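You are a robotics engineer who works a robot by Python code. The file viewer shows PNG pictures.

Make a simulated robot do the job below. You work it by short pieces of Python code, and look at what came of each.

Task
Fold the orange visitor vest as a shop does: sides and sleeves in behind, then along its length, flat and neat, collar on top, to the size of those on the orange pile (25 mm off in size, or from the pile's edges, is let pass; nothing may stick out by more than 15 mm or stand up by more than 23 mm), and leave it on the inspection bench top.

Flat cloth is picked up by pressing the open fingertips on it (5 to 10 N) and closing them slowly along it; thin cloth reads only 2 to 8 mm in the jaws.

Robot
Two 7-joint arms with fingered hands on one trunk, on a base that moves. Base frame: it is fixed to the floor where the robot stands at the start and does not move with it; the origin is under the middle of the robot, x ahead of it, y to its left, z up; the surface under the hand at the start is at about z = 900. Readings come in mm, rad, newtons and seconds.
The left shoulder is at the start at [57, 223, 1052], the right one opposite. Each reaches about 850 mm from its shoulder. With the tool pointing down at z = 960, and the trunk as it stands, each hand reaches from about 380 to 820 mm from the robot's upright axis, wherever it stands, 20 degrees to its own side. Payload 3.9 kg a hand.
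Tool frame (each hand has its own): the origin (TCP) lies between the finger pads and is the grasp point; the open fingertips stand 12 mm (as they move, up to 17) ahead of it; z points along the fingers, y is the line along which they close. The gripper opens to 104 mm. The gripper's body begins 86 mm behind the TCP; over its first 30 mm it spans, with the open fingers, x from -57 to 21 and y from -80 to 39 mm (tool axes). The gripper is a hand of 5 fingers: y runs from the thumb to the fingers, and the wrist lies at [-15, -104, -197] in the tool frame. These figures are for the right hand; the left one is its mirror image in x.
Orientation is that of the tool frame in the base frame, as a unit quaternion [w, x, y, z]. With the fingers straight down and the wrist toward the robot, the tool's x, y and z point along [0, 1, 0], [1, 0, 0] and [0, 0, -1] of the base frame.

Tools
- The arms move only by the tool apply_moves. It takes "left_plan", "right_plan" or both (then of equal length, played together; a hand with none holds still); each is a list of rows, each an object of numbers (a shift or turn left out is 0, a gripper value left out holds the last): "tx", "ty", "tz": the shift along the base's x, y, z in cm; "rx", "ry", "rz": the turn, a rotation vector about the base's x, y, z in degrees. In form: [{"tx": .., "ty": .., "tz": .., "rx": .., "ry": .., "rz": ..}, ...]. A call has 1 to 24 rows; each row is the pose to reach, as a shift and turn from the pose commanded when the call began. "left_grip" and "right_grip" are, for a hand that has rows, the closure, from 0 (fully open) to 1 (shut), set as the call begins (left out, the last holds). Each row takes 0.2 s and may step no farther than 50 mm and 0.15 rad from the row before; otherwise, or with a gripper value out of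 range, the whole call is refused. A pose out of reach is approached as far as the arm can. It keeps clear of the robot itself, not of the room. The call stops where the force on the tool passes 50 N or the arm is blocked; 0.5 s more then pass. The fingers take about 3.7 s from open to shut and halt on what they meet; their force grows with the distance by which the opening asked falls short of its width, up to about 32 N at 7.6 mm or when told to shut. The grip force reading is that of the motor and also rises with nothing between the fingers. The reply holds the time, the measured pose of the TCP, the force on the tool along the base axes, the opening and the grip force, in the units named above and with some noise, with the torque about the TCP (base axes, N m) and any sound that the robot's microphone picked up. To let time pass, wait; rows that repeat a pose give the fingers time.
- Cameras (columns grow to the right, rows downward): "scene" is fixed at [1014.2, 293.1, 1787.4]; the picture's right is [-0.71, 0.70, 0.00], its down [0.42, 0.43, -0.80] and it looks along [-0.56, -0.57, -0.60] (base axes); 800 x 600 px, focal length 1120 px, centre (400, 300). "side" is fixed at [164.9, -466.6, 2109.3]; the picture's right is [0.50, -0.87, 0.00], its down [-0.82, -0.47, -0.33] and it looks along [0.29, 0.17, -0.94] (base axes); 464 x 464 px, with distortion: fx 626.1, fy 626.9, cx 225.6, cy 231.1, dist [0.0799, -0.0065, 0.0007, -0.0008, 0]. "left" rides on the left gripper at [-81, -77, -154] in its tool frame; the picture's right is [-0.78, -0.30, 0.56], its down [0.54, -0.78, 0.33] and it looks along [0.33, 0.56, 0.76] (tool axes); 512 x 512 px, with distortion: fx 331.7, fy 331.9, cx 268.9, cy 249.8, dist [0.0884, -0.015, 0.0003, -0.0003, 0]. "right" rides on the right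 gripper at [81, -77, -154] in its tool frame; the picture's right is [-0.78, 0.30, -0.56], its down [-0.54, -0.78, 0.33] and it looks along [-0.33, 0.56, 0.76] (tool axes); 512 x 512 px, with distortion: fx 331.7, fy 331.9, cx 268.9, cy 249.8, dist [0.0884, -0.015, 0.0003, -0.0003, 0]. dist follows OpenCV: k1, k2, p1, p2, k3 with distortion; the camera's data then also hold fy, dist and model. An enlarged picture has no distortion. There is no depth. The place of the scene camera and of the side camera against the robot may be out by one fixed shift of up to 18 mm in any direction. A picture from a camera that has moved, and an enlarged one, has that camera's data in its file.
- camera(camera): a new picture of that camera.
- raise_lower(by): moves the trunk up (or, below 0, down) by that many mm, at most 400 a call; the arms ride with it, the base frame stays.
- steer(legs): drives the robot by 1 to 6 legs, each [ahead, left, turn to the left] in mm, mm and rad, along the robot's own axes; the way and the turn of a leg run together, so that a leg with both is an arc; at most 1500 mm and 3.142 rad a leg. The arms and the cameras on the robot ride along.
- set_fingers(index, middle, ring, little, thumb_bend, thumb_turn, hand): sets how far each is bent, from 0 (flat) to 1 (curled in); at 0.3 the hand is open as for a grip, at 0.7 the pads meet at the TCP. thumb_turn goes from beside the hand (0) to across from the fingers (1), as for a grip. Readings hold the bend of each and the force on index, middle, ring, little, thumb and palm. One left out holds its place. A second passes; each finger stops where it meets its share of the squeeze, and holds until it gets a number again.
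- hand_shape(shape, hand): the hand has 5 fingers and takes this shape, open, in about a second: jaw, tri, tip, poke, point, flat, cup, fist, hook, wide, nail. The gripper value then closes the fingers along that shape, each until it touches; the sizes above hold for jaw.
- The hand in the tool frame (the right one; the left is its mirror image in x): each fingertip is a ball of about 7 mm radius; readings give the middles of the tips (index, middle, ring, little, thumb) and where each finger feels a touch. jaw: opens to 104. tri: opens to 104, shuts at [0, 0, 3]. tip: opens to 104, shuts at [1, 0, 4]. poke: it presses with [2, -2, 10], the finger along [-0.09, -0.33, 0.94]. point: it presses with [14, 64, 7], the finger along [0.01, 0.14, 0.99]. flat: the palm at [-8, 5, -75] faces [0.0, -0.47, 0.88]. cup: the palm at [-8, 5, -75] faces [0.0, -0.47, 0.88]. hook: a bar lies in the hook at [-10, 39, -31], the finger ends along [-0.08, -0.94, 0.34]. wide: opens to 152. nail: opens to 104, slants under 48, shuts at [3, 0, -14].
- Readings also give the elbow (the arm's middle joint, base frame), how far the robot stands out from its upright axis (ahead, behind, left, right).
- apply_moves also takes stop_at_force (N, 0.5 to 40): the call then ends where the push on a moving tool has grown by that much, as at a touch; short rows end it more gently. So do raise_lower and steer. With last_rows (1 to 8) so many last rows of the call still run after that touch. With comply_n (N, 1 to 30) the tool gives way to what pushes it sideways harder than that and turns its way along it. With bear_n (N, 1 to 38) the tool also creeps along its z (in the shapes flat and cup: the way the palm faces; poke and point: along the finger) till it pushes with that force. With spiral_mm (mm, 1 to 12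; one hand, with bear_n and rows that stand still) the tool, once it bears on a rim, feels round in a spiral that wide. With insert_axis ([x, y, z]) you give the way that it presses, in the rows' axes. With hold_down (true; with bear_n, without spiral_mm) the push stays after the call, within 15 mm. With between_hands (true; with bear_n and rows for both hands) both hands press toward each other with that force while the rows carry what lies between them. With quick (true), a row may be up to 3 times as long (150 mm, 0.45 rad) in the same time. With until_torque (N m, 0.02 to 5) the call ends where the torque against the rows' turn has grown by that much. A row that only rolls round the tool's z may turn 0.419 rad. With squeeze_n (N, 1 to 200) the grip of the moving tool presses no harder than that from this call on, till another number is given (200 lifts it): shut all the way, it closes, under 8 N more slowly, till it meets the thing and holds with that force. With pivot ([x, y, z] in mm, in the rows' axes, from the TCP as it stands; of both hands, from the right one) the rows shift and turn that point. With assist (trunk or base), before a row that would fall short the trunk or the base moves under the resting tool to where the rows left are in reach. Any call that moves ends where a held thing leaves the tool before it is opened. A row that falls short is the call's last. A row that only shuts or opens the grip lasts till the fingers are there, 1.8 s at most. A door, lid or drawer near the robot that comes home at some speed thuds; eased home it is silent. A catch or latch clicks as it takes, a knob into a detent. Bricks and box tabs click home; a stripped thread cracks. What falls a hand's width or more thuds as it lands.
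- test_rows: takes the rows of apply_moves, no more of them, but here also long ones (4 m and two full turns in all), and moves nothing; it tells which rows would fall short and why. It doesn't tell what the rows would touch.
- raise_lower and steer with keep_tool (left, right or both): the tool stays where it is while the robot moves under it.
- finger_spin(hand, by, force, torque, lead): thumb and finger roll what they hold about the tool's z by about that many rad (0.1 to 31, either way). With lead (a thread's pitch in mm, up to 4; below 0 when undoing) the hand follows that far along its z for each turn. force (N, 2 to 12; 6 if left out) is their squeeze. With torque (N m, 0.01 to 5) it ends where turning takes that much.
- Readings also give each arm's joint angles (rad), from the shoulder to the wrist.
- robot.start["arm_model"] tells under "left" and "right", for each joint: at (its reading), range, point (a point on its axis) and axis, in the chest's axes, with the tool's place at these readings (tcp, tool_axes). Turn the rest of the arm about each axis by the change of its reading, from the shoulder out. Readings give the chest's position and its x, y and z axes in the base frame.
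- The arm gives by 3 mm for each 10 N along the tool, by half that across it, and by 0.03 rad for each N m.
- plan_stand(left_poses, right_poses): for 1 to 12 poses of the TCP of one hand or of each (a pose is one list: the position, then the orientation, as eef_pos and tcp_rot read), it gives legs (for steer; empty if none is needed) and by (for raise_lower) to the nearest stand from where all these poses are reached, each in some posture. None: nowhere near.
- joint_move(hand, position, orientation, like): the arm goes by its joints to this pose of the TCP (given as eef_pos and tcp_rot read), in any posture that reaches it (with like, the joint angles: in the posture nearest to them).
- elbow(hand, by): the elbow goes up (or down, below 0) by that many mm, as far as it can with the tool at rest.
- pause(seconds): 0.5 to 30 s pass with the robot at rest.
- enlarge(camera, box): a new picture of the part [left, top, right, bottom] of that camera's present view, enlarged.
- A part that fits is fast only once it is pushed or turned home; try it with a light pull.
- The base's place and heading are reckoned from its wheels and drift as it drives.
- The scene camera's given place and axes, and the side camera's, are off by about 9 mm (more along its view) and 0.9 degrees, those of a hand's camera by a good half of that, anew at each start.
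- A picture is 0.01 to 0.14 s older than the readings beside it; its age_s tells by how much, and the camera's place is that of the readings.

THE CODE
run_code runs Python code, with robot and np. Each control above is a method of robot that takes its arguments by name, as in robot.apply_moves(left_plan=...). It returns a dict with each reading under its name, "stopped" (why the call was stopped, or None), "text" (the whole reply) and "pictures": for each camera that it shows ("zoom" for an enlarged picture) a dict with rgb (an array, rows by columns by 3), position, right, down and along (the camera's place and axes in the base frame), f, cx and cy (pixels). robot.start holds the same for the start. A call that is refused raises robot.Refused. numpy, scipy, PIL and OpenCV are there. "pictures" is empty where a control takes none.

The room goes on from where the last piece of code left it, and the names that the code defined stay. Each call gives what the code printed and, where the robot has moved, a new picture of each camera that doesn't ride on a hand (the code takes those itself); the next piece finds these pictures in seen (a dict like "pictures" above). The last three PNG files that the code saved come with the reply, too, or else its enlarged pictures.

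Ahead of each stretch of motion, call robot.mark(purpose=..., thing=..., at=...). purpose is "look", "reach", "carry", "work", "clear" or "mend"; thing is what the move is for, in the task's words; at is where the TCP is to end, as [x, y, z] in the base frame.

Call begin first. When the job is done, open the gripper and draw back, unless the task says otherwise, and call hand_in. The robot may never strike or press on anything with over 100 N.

Request:
begin()

```text
The code runs in /workdir/runs/start0.
clock: 0.0
left_eef_pos: [503.3, -26.6, 1146.2]
left_tcp_rot: [-0.001, 0.707, 0.708, -0.001]
left_wrist_force: [0.0, 0.0, 0.0]
left_moment: [0.0, 0.0, 0.0]
left_grip_width: 103.6
left_gripper_force: 0.1
left_shape: jaw
left_bend: [0.3, 0.3, 0.3, 0.3, 0.3, 0.97]
left_finger forces: [0.0, 0.0, 0.0, 0.0, 0.1, 0.0]
left_fingertips: [[-6.1, 58.6, 3.6], [11.0, 59.0, 4.9], [27.8, 59.3, -0.6], [42.6, 56.7, -19.0], [0.3, -58.6, 2.5]]
left_joint angles: [2.332, 0.188, -1.41, 1.414, 1.499, -1.712, 1.218]
left_elbow: [325.0, 265.0, 1238.0]
right_eef_pos: [328.3, -490.6, 1171.2]
right_tcp_rot: [0.0, 0.708, 0.706, 0.0]
right_wrist_force: [0.0, 0.0, 0.0]
right_moment: [0.0, 0.0, 0.0]
right_grip_width: 103.6
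right_gripper_force: 0.1
right_shape: jaw
right_bend: [0.3, 0.3, 0.3, 0.3, 0.3, 0.97]
right_finger forces: [0.0, 0.1, 0.0, 0.0, 0.1, 0.0]
right_fingertips: [[5.6, 57.6, 2.6], [-11.5, 58.7, 3.4], [-27.5, 58.9, -0.1], [-43.0, 57.6, -19.0], [-0.5, -59.1, 2.2]]
right_joint angles: [0.764, 1.913, 0.204, 1.662, 1.925, -1.686, 0.154]
right_elbow: [9.0, -530.0, 1157.0]
trunk travel left (down, up): [-176.0, 215.0]
robot x, y, heading: [-3.1, -0.4, 0.001]
stands out: [580.0, 420.0, 330.0, 600.0]
chest position: [18.5, -2.3, 1058.3]
chest axes: [[0.9863, 0.0004, -0.1651], [0.0, 1.0, 0.0022], [0.1651, -0.0022, 0.9863]]
at 0 s; pictures: scene, side
```

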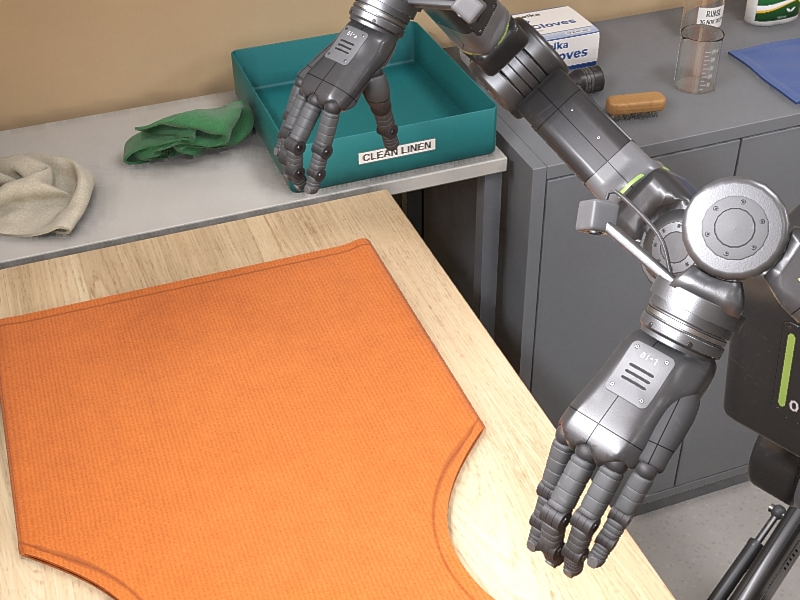

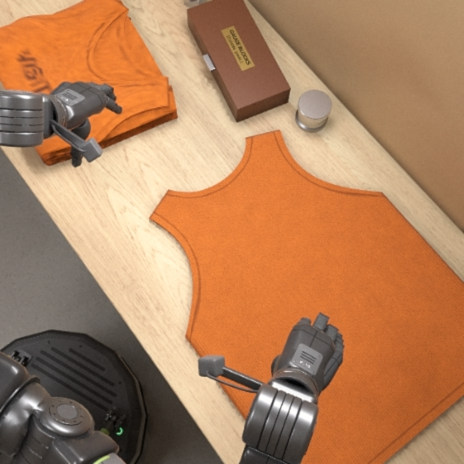

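```python
import numpy as np, cv2
from PIL import Image
print(robot.start.keys())
for k,v in robot.start['pictures'].items():
    print(k,{a:(b if a!='rgb' else b.shape) for a,b in v.items()})
P={}
for c in ['scene','side','left','right']:
    r=robot.camera(camera=c)
    P[c]=r['pictures'][c]
    print(c,{a:(b if a!='rgb' else b.shape) for a,b in P[c].items()})
Image.fromarray(P['left']['rgb']).resize((1024,1024),Image.LANCZOS).save('l.png')
Image.fromarray(P['right']['rgb']).resize((1024,1024),Image.LANCZOS).save('r.png')
Image.fromarray(P['side']['rgb']).resize((1160,1160),Image.LANCZOS).save('s.png')
print(robot.start['arm_model'])
```

```text
dict_keys(['stopped', 'text', 'clock', 'left_eef_pos', 'left_tcp_rot', 'left_wrist_force', 'left_moment', 'left_grip_width', 'left_gripper_force', 'left_shape', 'left_bend', 'left_finger forces', 'left_fingertips', 'left_joint angles', 'left_elbow', 'right_eef_pos', 'right_tcp_rot', 'right_wrist_force', 'right_moment', 'right_grip_width', 'right_gripper_force', 'right_shape', 'right_bend', 'right_finger forces', 'right_fingertips', 'right_joint angles', 'right_elbow', 'trunk travel left (down, up)', 'robot x, y, heading', 'stands out', 'chest position', 'chest axes', 'pictures', 'arm_model'])
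scene {'position': array([1014.2,  293.1, 1787.4]), 'right': array([-0.7113,  0.7029,  0.    ]), 'down': array([ 0.4202,  0.4252, -0.8017]), 'along': array([-0.5635, -0.5702, -0.5978]), 'f': 1119.6, 'cx': 400.0, 'cy': 300.0, 'age_s': 0.089, 'rgb': (600, 800, 3)}
right {'position': array([ 251.7, -409. , 1325.3]), 'right': array([ 0.2967, -0.776 ,  0.5566]), 'down': array([-0.7774, -0.5349, -0.3312]), 'along': array([ 0.5546, -0.3344, -0.7619]), 'f': 331.7, 'cx': 268.9, 'cy': 249.8, 'fy': 331.9, 'dist': array([ 0.0884, -0.015 ,  0.0003, -0.0003,  0.    ]), 'model': 'radial', 'age_s': 0.079, 'rgb': (512, 512, 3)}
left {'position': array([ 426.4, -106.7, 1300.8]), 'right': array([-0.295 , -0.7765, -0.5568]), 'down': array([-0.7787,  0.533 , -0.3308]), 'along': array([ 0.5537,  0.336 , -0.7619]), 'f': 331.7, 'cx': 268.9, 'cy': 249.8, 'fy': 331.9, 'dist': array([ 0.0884, -0.015 ,  0.0003, -0.0003,  0.    ]), 'model': 'radial', 'age_s': 0.075, 'rgb': (512, 512, 3)}
side {'position': array([ 164.9, -466.6, 2109.3]), 'right': array([ 0.4954, -0.8687,  0.    ]), 'down': array([-0.8185, -0.4668, -0.3348]), 'along': array([ 0.2908,  0.1659, -0.9423]), 'f': 626.1, 'cx': 225.6, 'cy': 231.1, 'fy': 626.9, 'dist': array([ 0.0799, -0.0065,  0.0007, -0.0008,  0.    ]), 'model': 'radial', 'age_s': 0.081, 'rgb': (464, 464, 3)}
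scene {'position': array([1014.2,  293.1, 1787.4]), 'right': array([-0.7113,  0.7029,  0.    ]), 'down': array([ 0.4202,  0.4252, -0.8017]), 'along': array([-0.5635, -0.5702, -0.5978]), 'f': 1119.6, 'cx': 400.0, 'cy': 300.0, 'age_s': 0.089, 'rgb': (600, 800, 3)}
side {'position': array([ 164.9, -466.6, 2109.3]), 'right': array([ 0.4954, -0.8687,  0.    ]), 'down': array([-0.8185, -0.4668, -0.3348]), 'along': array([ 0.2908,  0.1659, -0.9423]), 'f': 626.1, 'cx': 225.6, 'cy': 231.1, 'fy': 626.9, 'dist': array([ 0.0799, -0.0065,  0.0007, -0.0008,  0.    ]), 'model': 'radial', 'age_s': 0.081, 'rgb': (464, 464, 3)}
left {'position': array([ 426.4, -106.7, 1300.8]), 'right': array([-0.295 , -0.7765, -0.5568]), 'down': array([-0.7787,  0.533 , -0.3308]), 'along': array([ 0.5537,  0.336 , -0.7619]), 'f': 331.7, 'cx': 268.9, 'cy': 249.8, 'fy': 331.9, 'dist': array([ 0.0884, -0.015 ,  0.0003, -0.0003,  0.    ]), 'model': 'radial', 'age_s': 0.075, 'rgb': (512, 512, 3)}
right {'position': array([ 251.7, -409. , 1325.3]), 'right': array([ 0.2967, -0.776 ,  0.5566]), 'down': array([-0.7774, -0.5349, -0.3312]), 'along': array([ 0.5546, -0.3344, -0.7619]), 'f': 331.7, 'cx': 268.9, 'cy': 249.8, 'fy': 331.9, 'dist': array([ 0.0884, -0.015 ,  0.0003, -0.0003,  0.    ]), 'model': 'radial', 'age_s': 0.079, 'rgb': (512, 512, 3)}
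{'left': {'at': [2.33193, 0.18867, -1.41023, 1.41372, 1.49871, -1.71182, 1.21772], 'range': [[-1.15192, 2.96706], [-0.40143, 2.56563], [-2.56563, 2.56563], [0.03491, 2.51327], [-2.86234, 2.86234], [-2.00713, 2.00713], [-3.00197, 3.00197]], 'point': [[39.2, 155.9, 0.2], [39.2, 225.4, 0.0], [109.1, 243.9, 66.6], [272.5, 267.8, 226.9], [299.5, 184.8, 273.3], [327.1, -5.9, 345.0], [367.0, -6.0, 307.1]], 'axis': [[-0.0004, -1.0, 0.0022], [-0.6903, 0.0018, 0.7236], [-0.7108, -0.1888, -0.6776], [0.703, -0.1587, -0.6932], [-0.1343, 0.9276, -0.3486], [-0.6459, -0.3487, -0.6791], [-0.7252, 0.0022, 0.6886]], 'slides': [False, False, False, False, False, False, False], 'tcp': [462.6, -21.5, 167.7], 'tool_axes': [[-0.0005, 1.0, -0.0037], [0.9863, 0.0011, 0.1648], [0.1648, -0.0036, -0.9863]]}, 'right': {'at': [0.76393, 1.91323, 0.20438, 1.6619, 1.9251, -1.68529, 0.15446], 'range': [[-1.15192, 2.96706], [-0.40143, 2.56563], [-2.56563, 2.56563], [0.03491, 2.51327], [-2.86234, 2.86234], [-2.00713, 2.00713], [-3.00197, 3.00197]], 'point': [[39.1, -151.2, 0.8], [39.0, -220.7, 1.0], [16.2, -313.2, 25.0], [-25.7, -527.7, 97.4], [28.1, -531.3, 180.2], [150.0, -499.4, 342.6], [189.9, -499.7, 304.8]], 'axis': [[-0.0004, -1.0, 0.0022], [-0.7216, -0.0012, -0.6923], [-0.2328, -0.9413, 0.2443], [-0.7849, 0.3302, 0.5244], [0.5931, 0.1551, 0.7901], [0.104, -0.9878, 0.1159], [0.7254, -0.0044, -0.6883]], 'slides': [False, False, False, False, False, False, False], 'tcp': [285.6, -485.5, 165.3], 'tool_axes': [[0.0019, 1.0, -0.0043], [0.9863, -0.0012, 0.1651], [0.1651, -0.0046, -0.9863]]}}
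at 0 s; pictures: l.png, r.png, s.png
```

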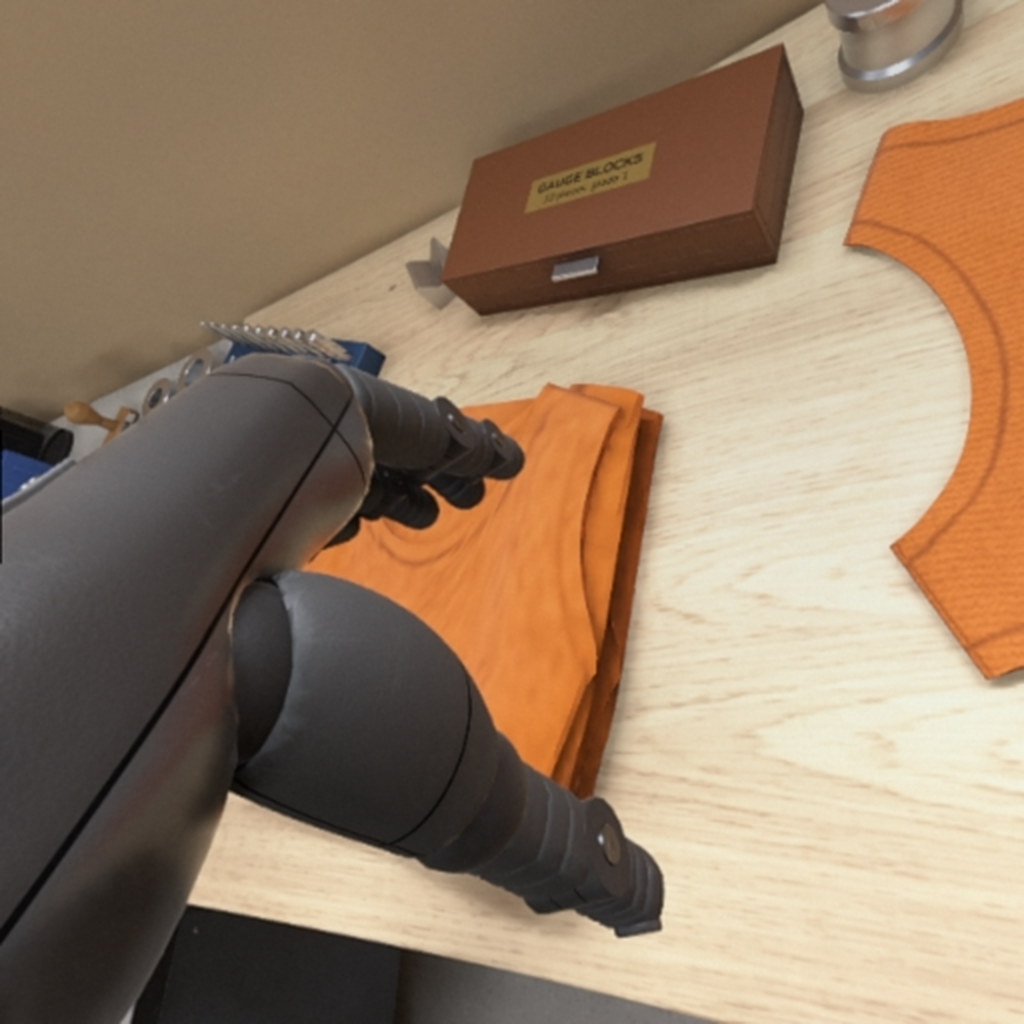

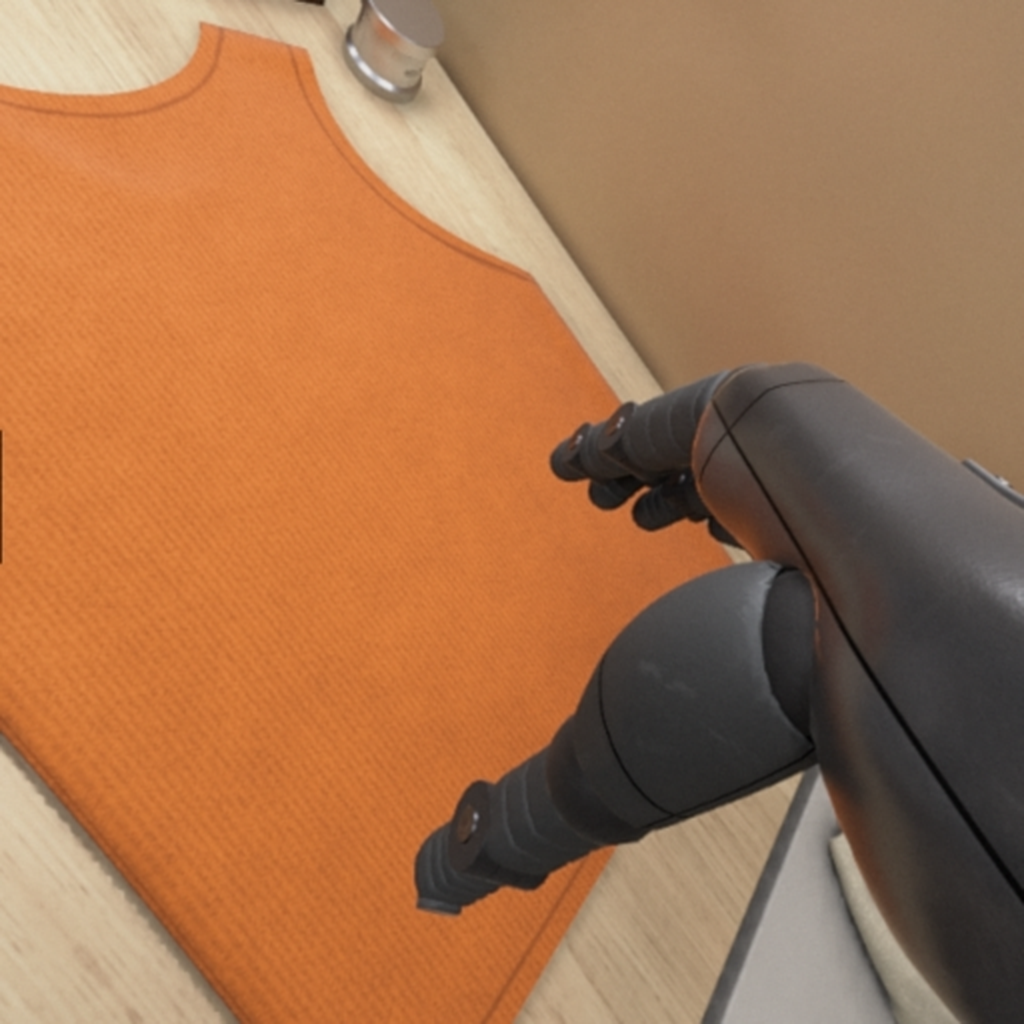

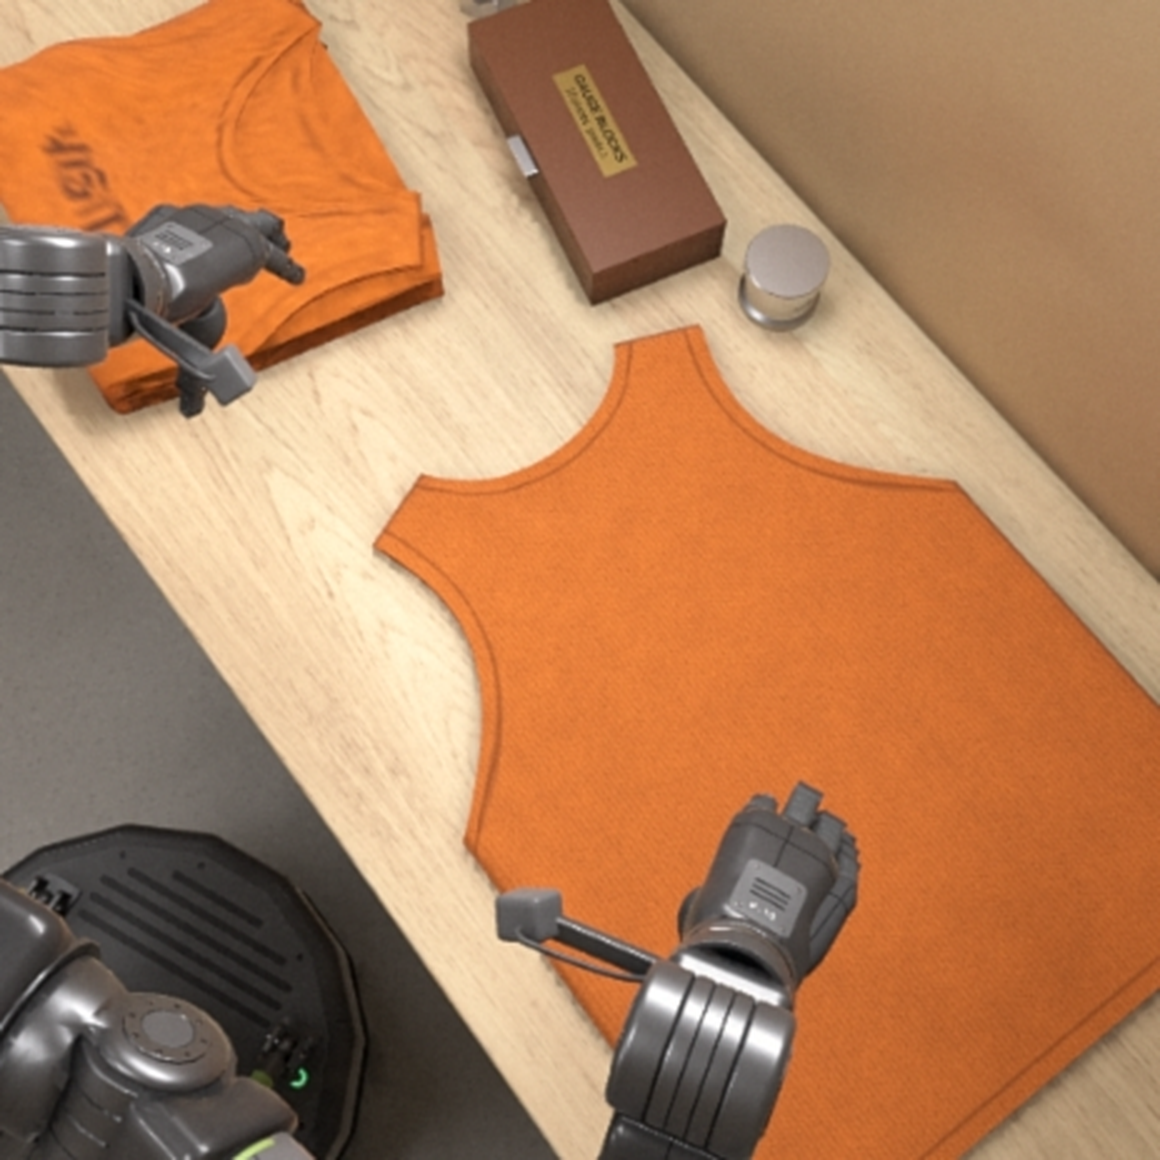

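```python
def proj(p,X):
    X=np.asarray(X,float); d=X-p['position']
    x=d@p['right']; y=d@p['down']; z=d@p['along']
    x=x/z;y=y/z
    if 'dist' in p and p['dist'] is not None:
        k1,k2,p1,p2,k3=p['dist']; r2=x*x+y*y
        rad=1+k1*r2+k2*r2**2+k3*r2**3
        xd=x*rad+2*p1*x*y+p2*(r2+2*x*x); yd=y*rad+p1*(r2+2*y*y)+2*p2*x*y
        bad=(r2>2.2)
        x,y=np.where(bad,-99,xd),np.where(bad,-99,yd)
    u=p['f']*x+p['cx']; v=p.get('fy',p['f'])*y+p['cy']
    u=np.where(z>0,u,-1e4)
    return np.stack([u,v],-1)
def ray(p,uv):
    uv=np.asarray(uv,float).reshape(-1,1,2)
    K=np.array([[p['f'],0,p['cx']],[0,p.get('fy',p['f']),p['cy']],[0,0,1]])
    D=np.array(p['dist'],float) if p.get('dist') is not None else np.zeros(5)
    n=cv2.undistortPoints(uv,K,D).reshape(-1,2)
    return n[:,:1]*p['right']+n[:,1:]*p['down']+p['along']
def back(p,uv,z=900):
    d=ray(p,uv); t=(z-p['position'][2])/d[:,2]
    return p['position']+d*t[:,None]
def top(p,z=900,xr=(150,1000),yr=(-950,350),s=1.0,grid=True,step=100):
    # up = +x, left = +y
    xs=np.arange(xr[1],xr[0],-1/s); ys=np.arange(yr[1],yr[0],-1/s)
    Y,X=np.meshgrid(ys,xs)
    uv=proj(p,np.stack([X,Y,np.full_like(X,z)],-1)).astype(np.float32)
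    im=cv2.remap(np.ascontiguousarray(p['rgb']),uv[...,0],uv[...,1],cv2.INTER_CUBIC)
    if grid:
        ov=im.copy()
        for x in range(int(np.ceil(xr[0]/step)*step),xr[1]+1,step):
            r=int(round((xr[1]-x)*s)); cv2.line(ov,(0,r),(im.shape[1],r),(0,80,255),1); cv2.putText(im,str(x),(2,r-2),0,0.45,(0,255,255),1);cv2.putText(ov,str(x),(2,r-2),0,0.45,(0,255,255),1)
        for y in range(int(np.ceil(yr[0]/step)*step),yr[1]+1,step):
            c=int(round((yr[1]-y)*s)); cv2.line(ov,(c,0),(c,im.shape[0]),(0,80,255),1); cv2.putText(im,str(y),(c+2,12),0,0.45,(0,255,255),1);cv2.putText(ov,str(y),(c+2,12),0,0.45,(0,255,255),1)
        im=cv2.addWeighted(im,0.6,ov,0.4,0)
    return im
def save(im,n): Image.fromarray(im).save(n)
P0=dict(P)
save(top(P['side']),'t_side.png'); save(top(P['scene']),'t_scene.png')
save(np.vstack([top(P['left'],s=0.8),top(P['right'],s=0.8)]),'t_hands.png')
```

```text
at 0 s; pictures: t_side.png, t_scene.png, t_hands.png
```

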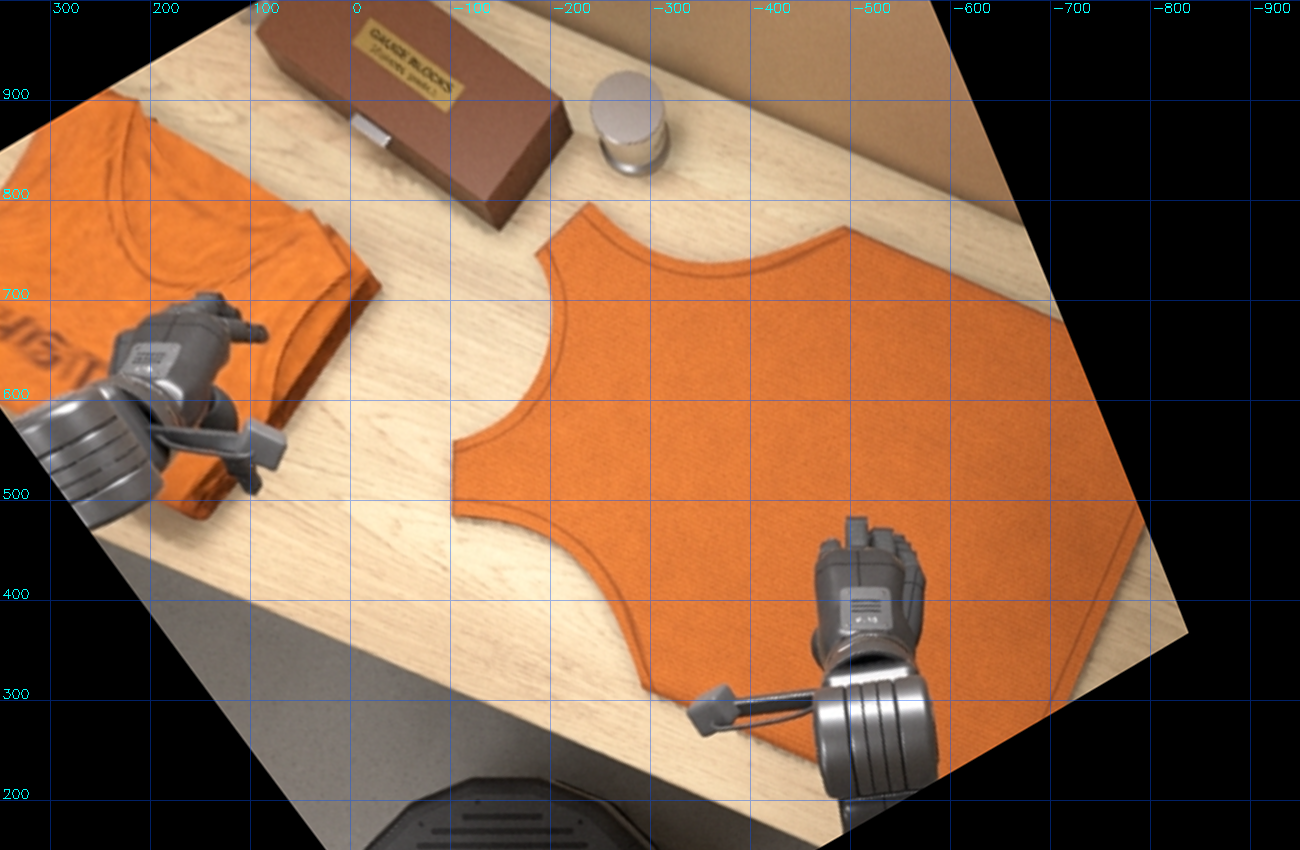

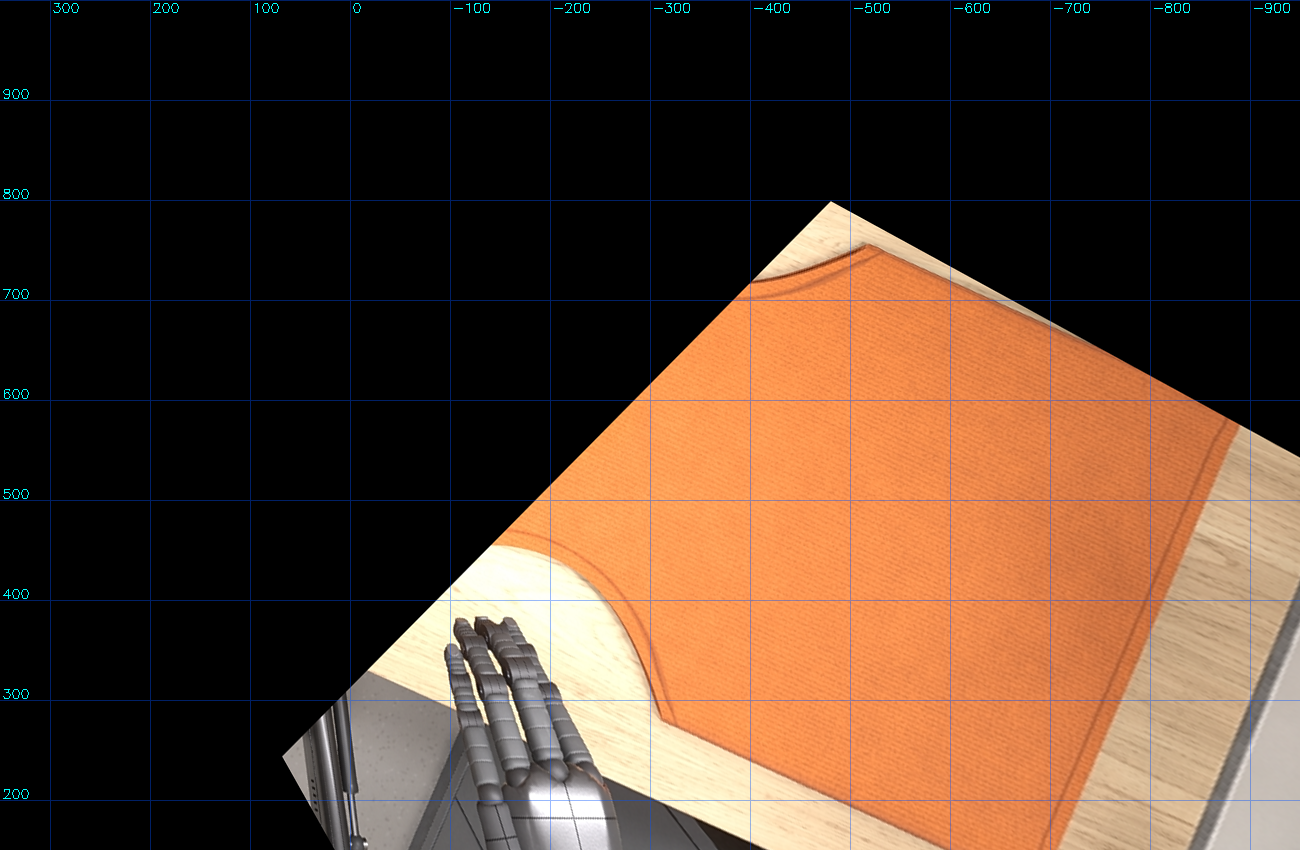

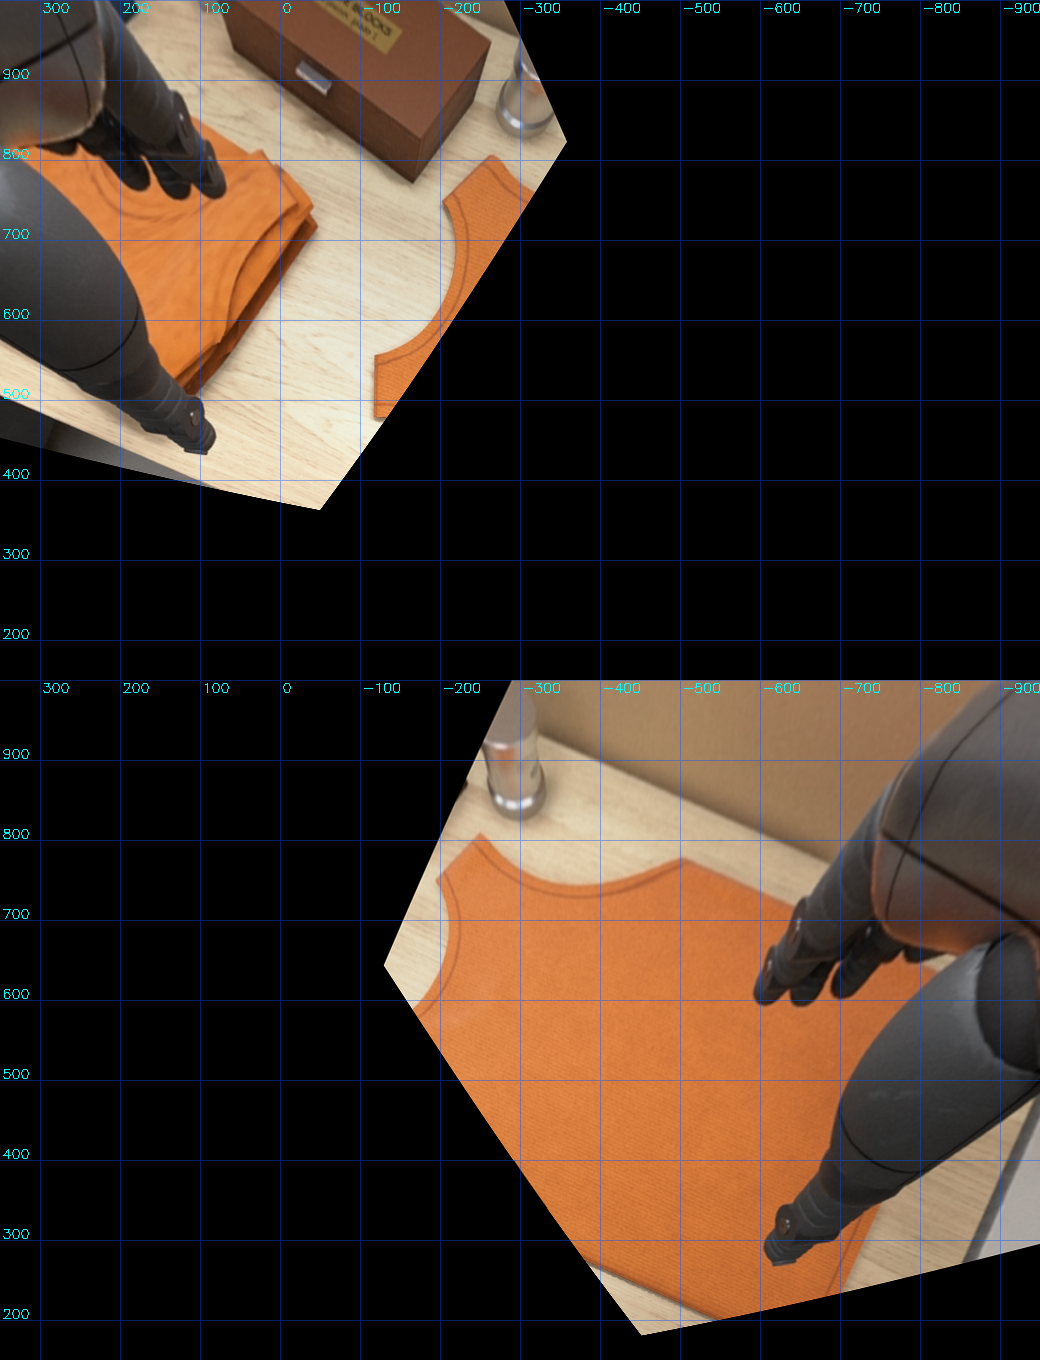

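```python
r=robot.enlarge(camera='side',box=[0,0,200,200]); Z1=r['pictures']['zoom']; print({a:(b if a!='rgb' else b.shape) for a,b in Z1.items()})
save(Z1['rgb'],'z1.png')
r=robot.enlarge(camera='left',box=[130,150,400,420]); Z2=r['pictures']['zoom']; save(Z2['rgb'],'z2.png')
r=robot.enlarge(camera='side',box=[130,100,464,434]); Z3=r['pictures']['zoom']; save(Z3['rgb'],'z3.png')
print(r['text'])
```

```text
{'position': array([ 164.9, -466.6, 2109.3]), 'right': array([ 0.4954, -0.8687,  0.    ]), 'down': array([-0.8185, -0.4668, -0.3348]), 'along': array([ 0.2908,  0.1659, -0.9423]), 'f': 1468.5, 'cx': 523.2, 'cy': 536.0, 'age_s': 0.081, 'rgb': (464, 464, 3)}
1.40 times; it has an f, cx and cy of its own
at 0 s; pictures: z1.png, z2.png, z3.png
```

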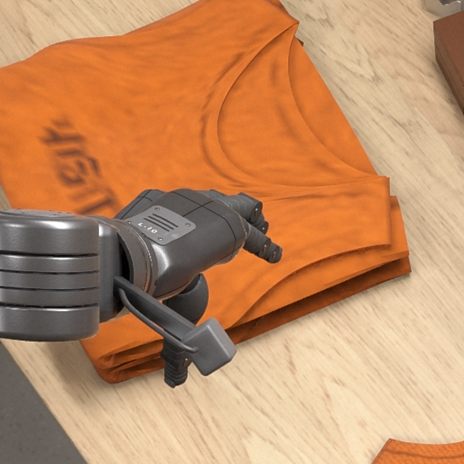

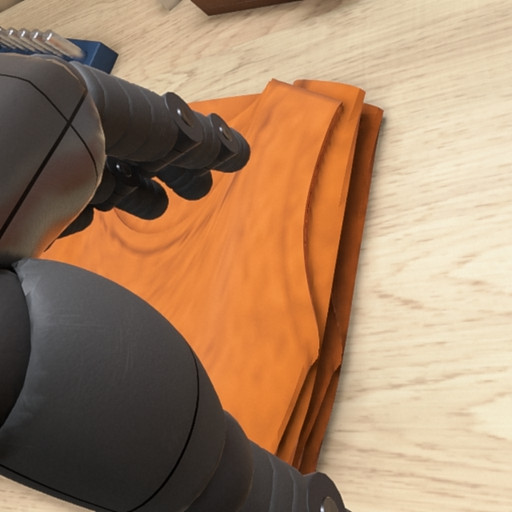

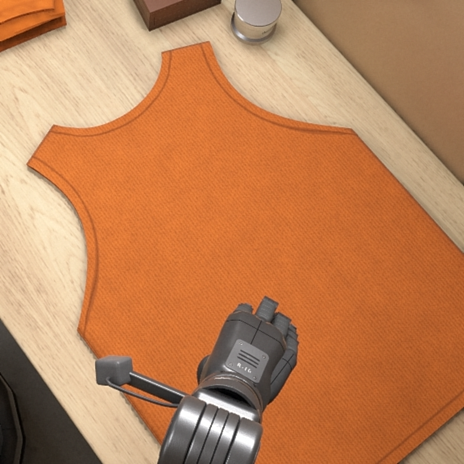

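```python
def zoom(c,box):
    return robot.enlarge(camera=c,box=box)['pictures']['zoom']
def mosaic(c,boxes,**kw):
    out=None; zs=[zoom(c,b) for b in boxes]
    return zs
def top_multi(zs,z,xr,yr,s,grid=True,step=50,frame=None):
    xs=np.arange(xr[1],xr[0],-1/s); ys=np.arange(yr[1],yr[0],-1/s)
    Y,X=np.meshgrid(ys,xs)
    if frame is not None:
        o,a,b=frame
        W=o[None,None,:]+X[...,None]*a+Y[...,None]*b
        X,Y=W[...,0],W[...,1]
    im=np.zeros(X.shape+(3,),np.uint8)
    for p in zs[::-1]:
        uv=proj(p,np.stack([X,Y,np.full_like(X,z)],-1)).astype(np.float32)
        h,w=p['rgb'].shape[:2]
        m=(uv[...,0]>1)&(uv[...,0]<w-2)&(uv[...,1]>1)&(uv[...,1]<h-2)
        t=cv2.remap(np.ascontiguousarray(p['rgb']),uv[...,0],uv[...,1],cv2.INTER_CUBIC)
        im[m]=t[m]
    if grid:
        ov=im.copy()
        for x in range(int(np.ceil(xr[0]/step)*step),xr[1]+1,step):
            r=int(round((xr[1]-x)*s)); cv2.line(ov,(0,r),(im.shape[1],r),(0,80,255),1)
            for q in (im,ov): cv2.putText(q,str(x),(2,r-2),0,0.45,(0,255,255),1)
        for y in range(int(np.ceil(yr[0]/step)*step),yr[1]+1,step):
            c=int(round((yr[1]-y)*s)); cv2.line(ov,(c,0),(c,im.shape[0]),(0,80,255),1)
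            for q in (im,ov): cv2.putText(q,str(y),(c+2,12),0,0.45,(0,255,255),1)
        im=cv2.addWeighted(im,0.65,ov,0.35,0)
    return im
zsP=[zoom('side',b) for b in [[0,0,100,100],[90,0,190,100],[0,90,100,190],[90,90,190,190]]]
th=np.radians(-37.5)
fr=(np.array([480.,150]),np.array([np.cos(th),np.sin(th)]),np.array([-np.sin(th),np.cos(th)]))
save(top_multi(zsP,900,(-80,420),(-80,420),2.0,frame=fr),'p900.png')
save(top_multi(zsP,940,(-80,420),(-80,420),2.0,frame=fr),'p940.png')
save(top_multi([Z2,P['left']],940,(-80,420),(-80,420),2.0,frame=fr),'pl940.png')
```

```text
at 0 s; pictures: p900.png, p940.png, pl940.png
```

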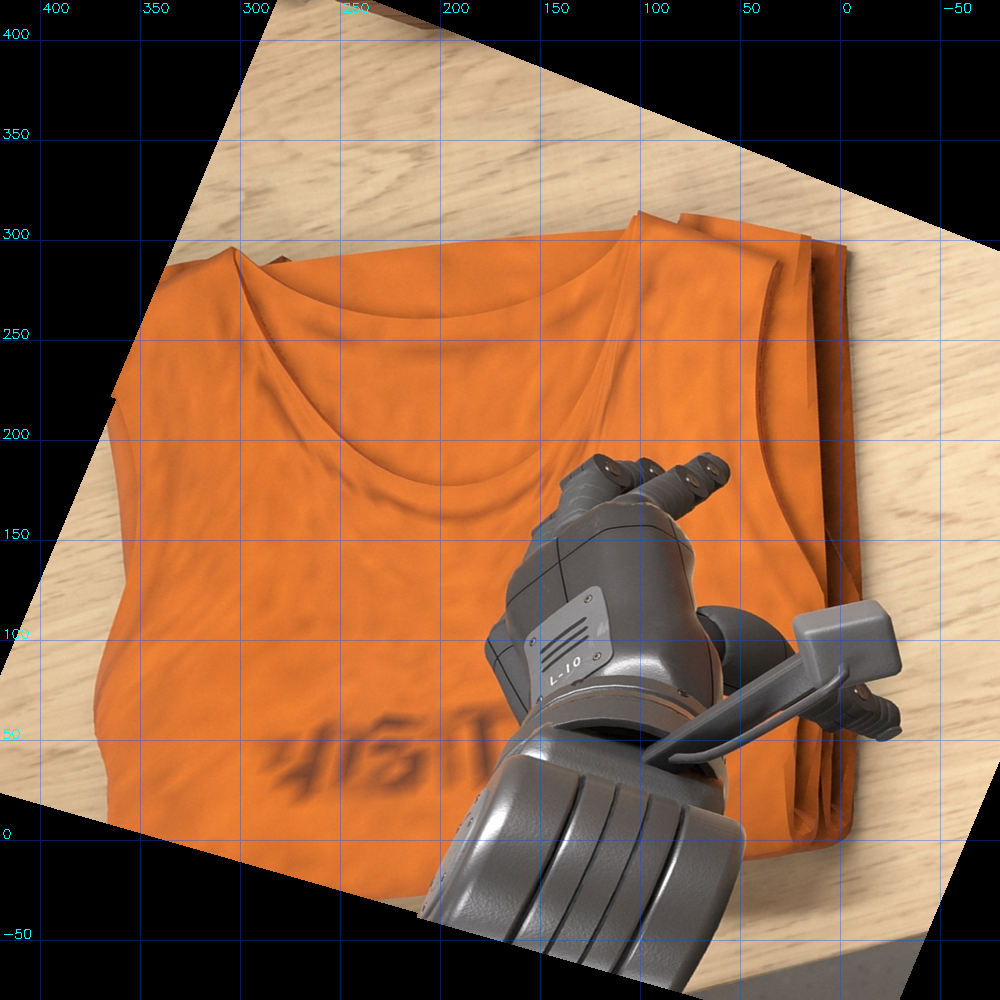

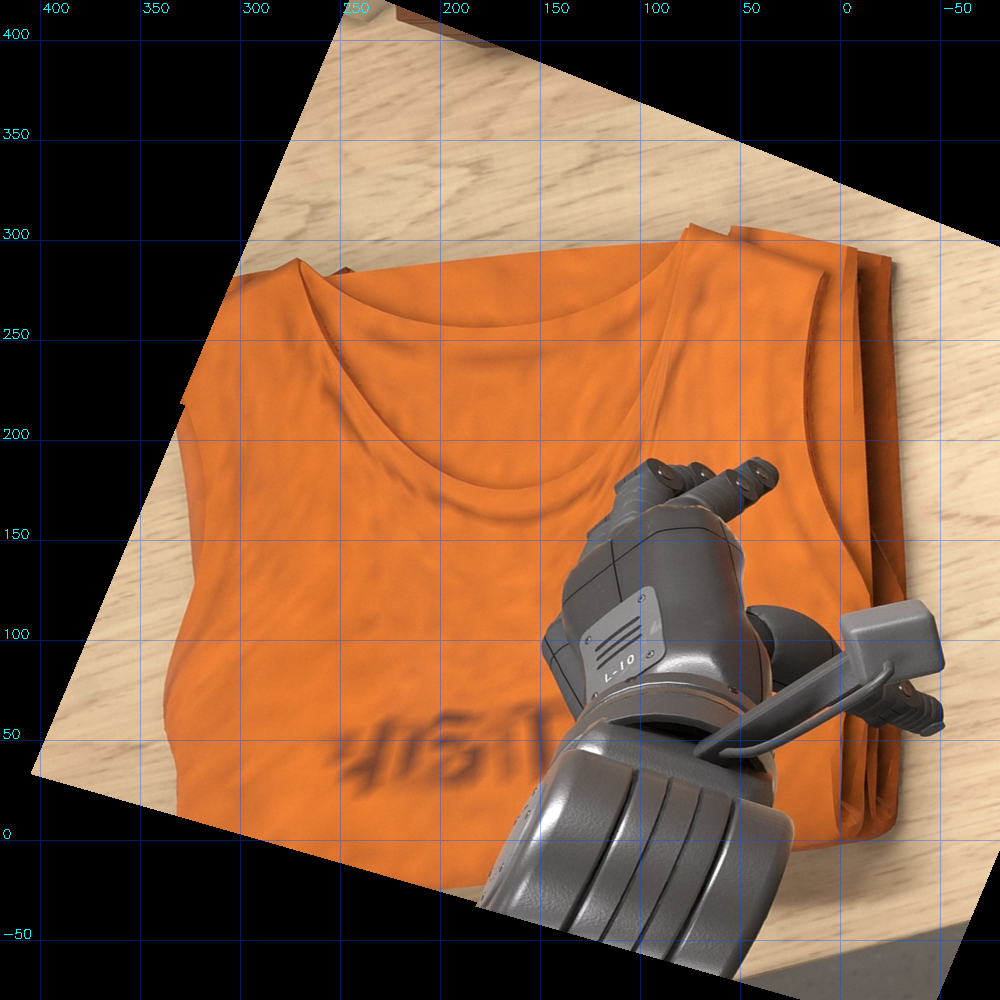

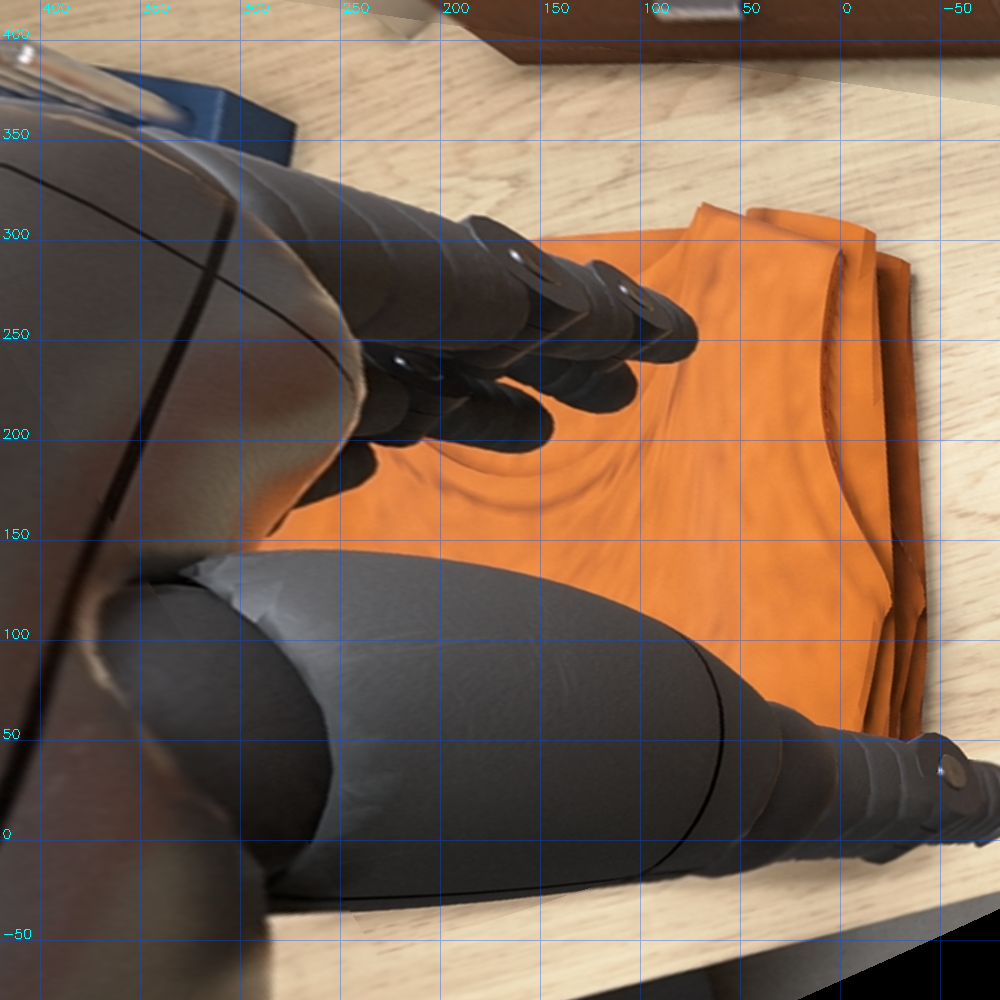

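```python
th=np.radians(-23.5)
V=np.array([np.cos(th),np.sin(th)]); U=np.array([-np.sin(th),np.cos(th)])
FB=(np.zeros(2),V,U)
def tiles(c,x0,y0,x1,y1,n,m):
    w=(x1-x0)/n; h=(y1-y0)/m; out=[]
    W,H=(800,600) if c=='scene' else ((464,464) if c=='side' else (512,512))
    for i in range(n):
        for j in range(m):
            out.append(zoom(c,[int(max(0,x0+i*w-6)),int(max(0,y0+j*h-6)),int(min(W,x0+(i+1)*w+6)),int(min(H,y0+(j+1)*h+6))]))
    return out
zsS=tiles('side',130,110,464,464,3,3)
zsC=tiles('scene',0,180,560,600,2,2)
save(top_multi(zsS+[P['side']],902,(280,1020),(-720,220),1.4,frame=FB),'a.png')
save(top_multi(zsC+[P['scene']],902,(280,1020),(-720,220),1.4,frame=FB),'b.png')
zsR=tiles('right',0,0,512,512,2,2)
save(top_multi(zsR+[P['right'],P['left']],902,(280,1020),(-720,220),1.4,frame=FB),'c.png')
```

```text
at 0 s; pictures: a.png, b.png, c.png
```

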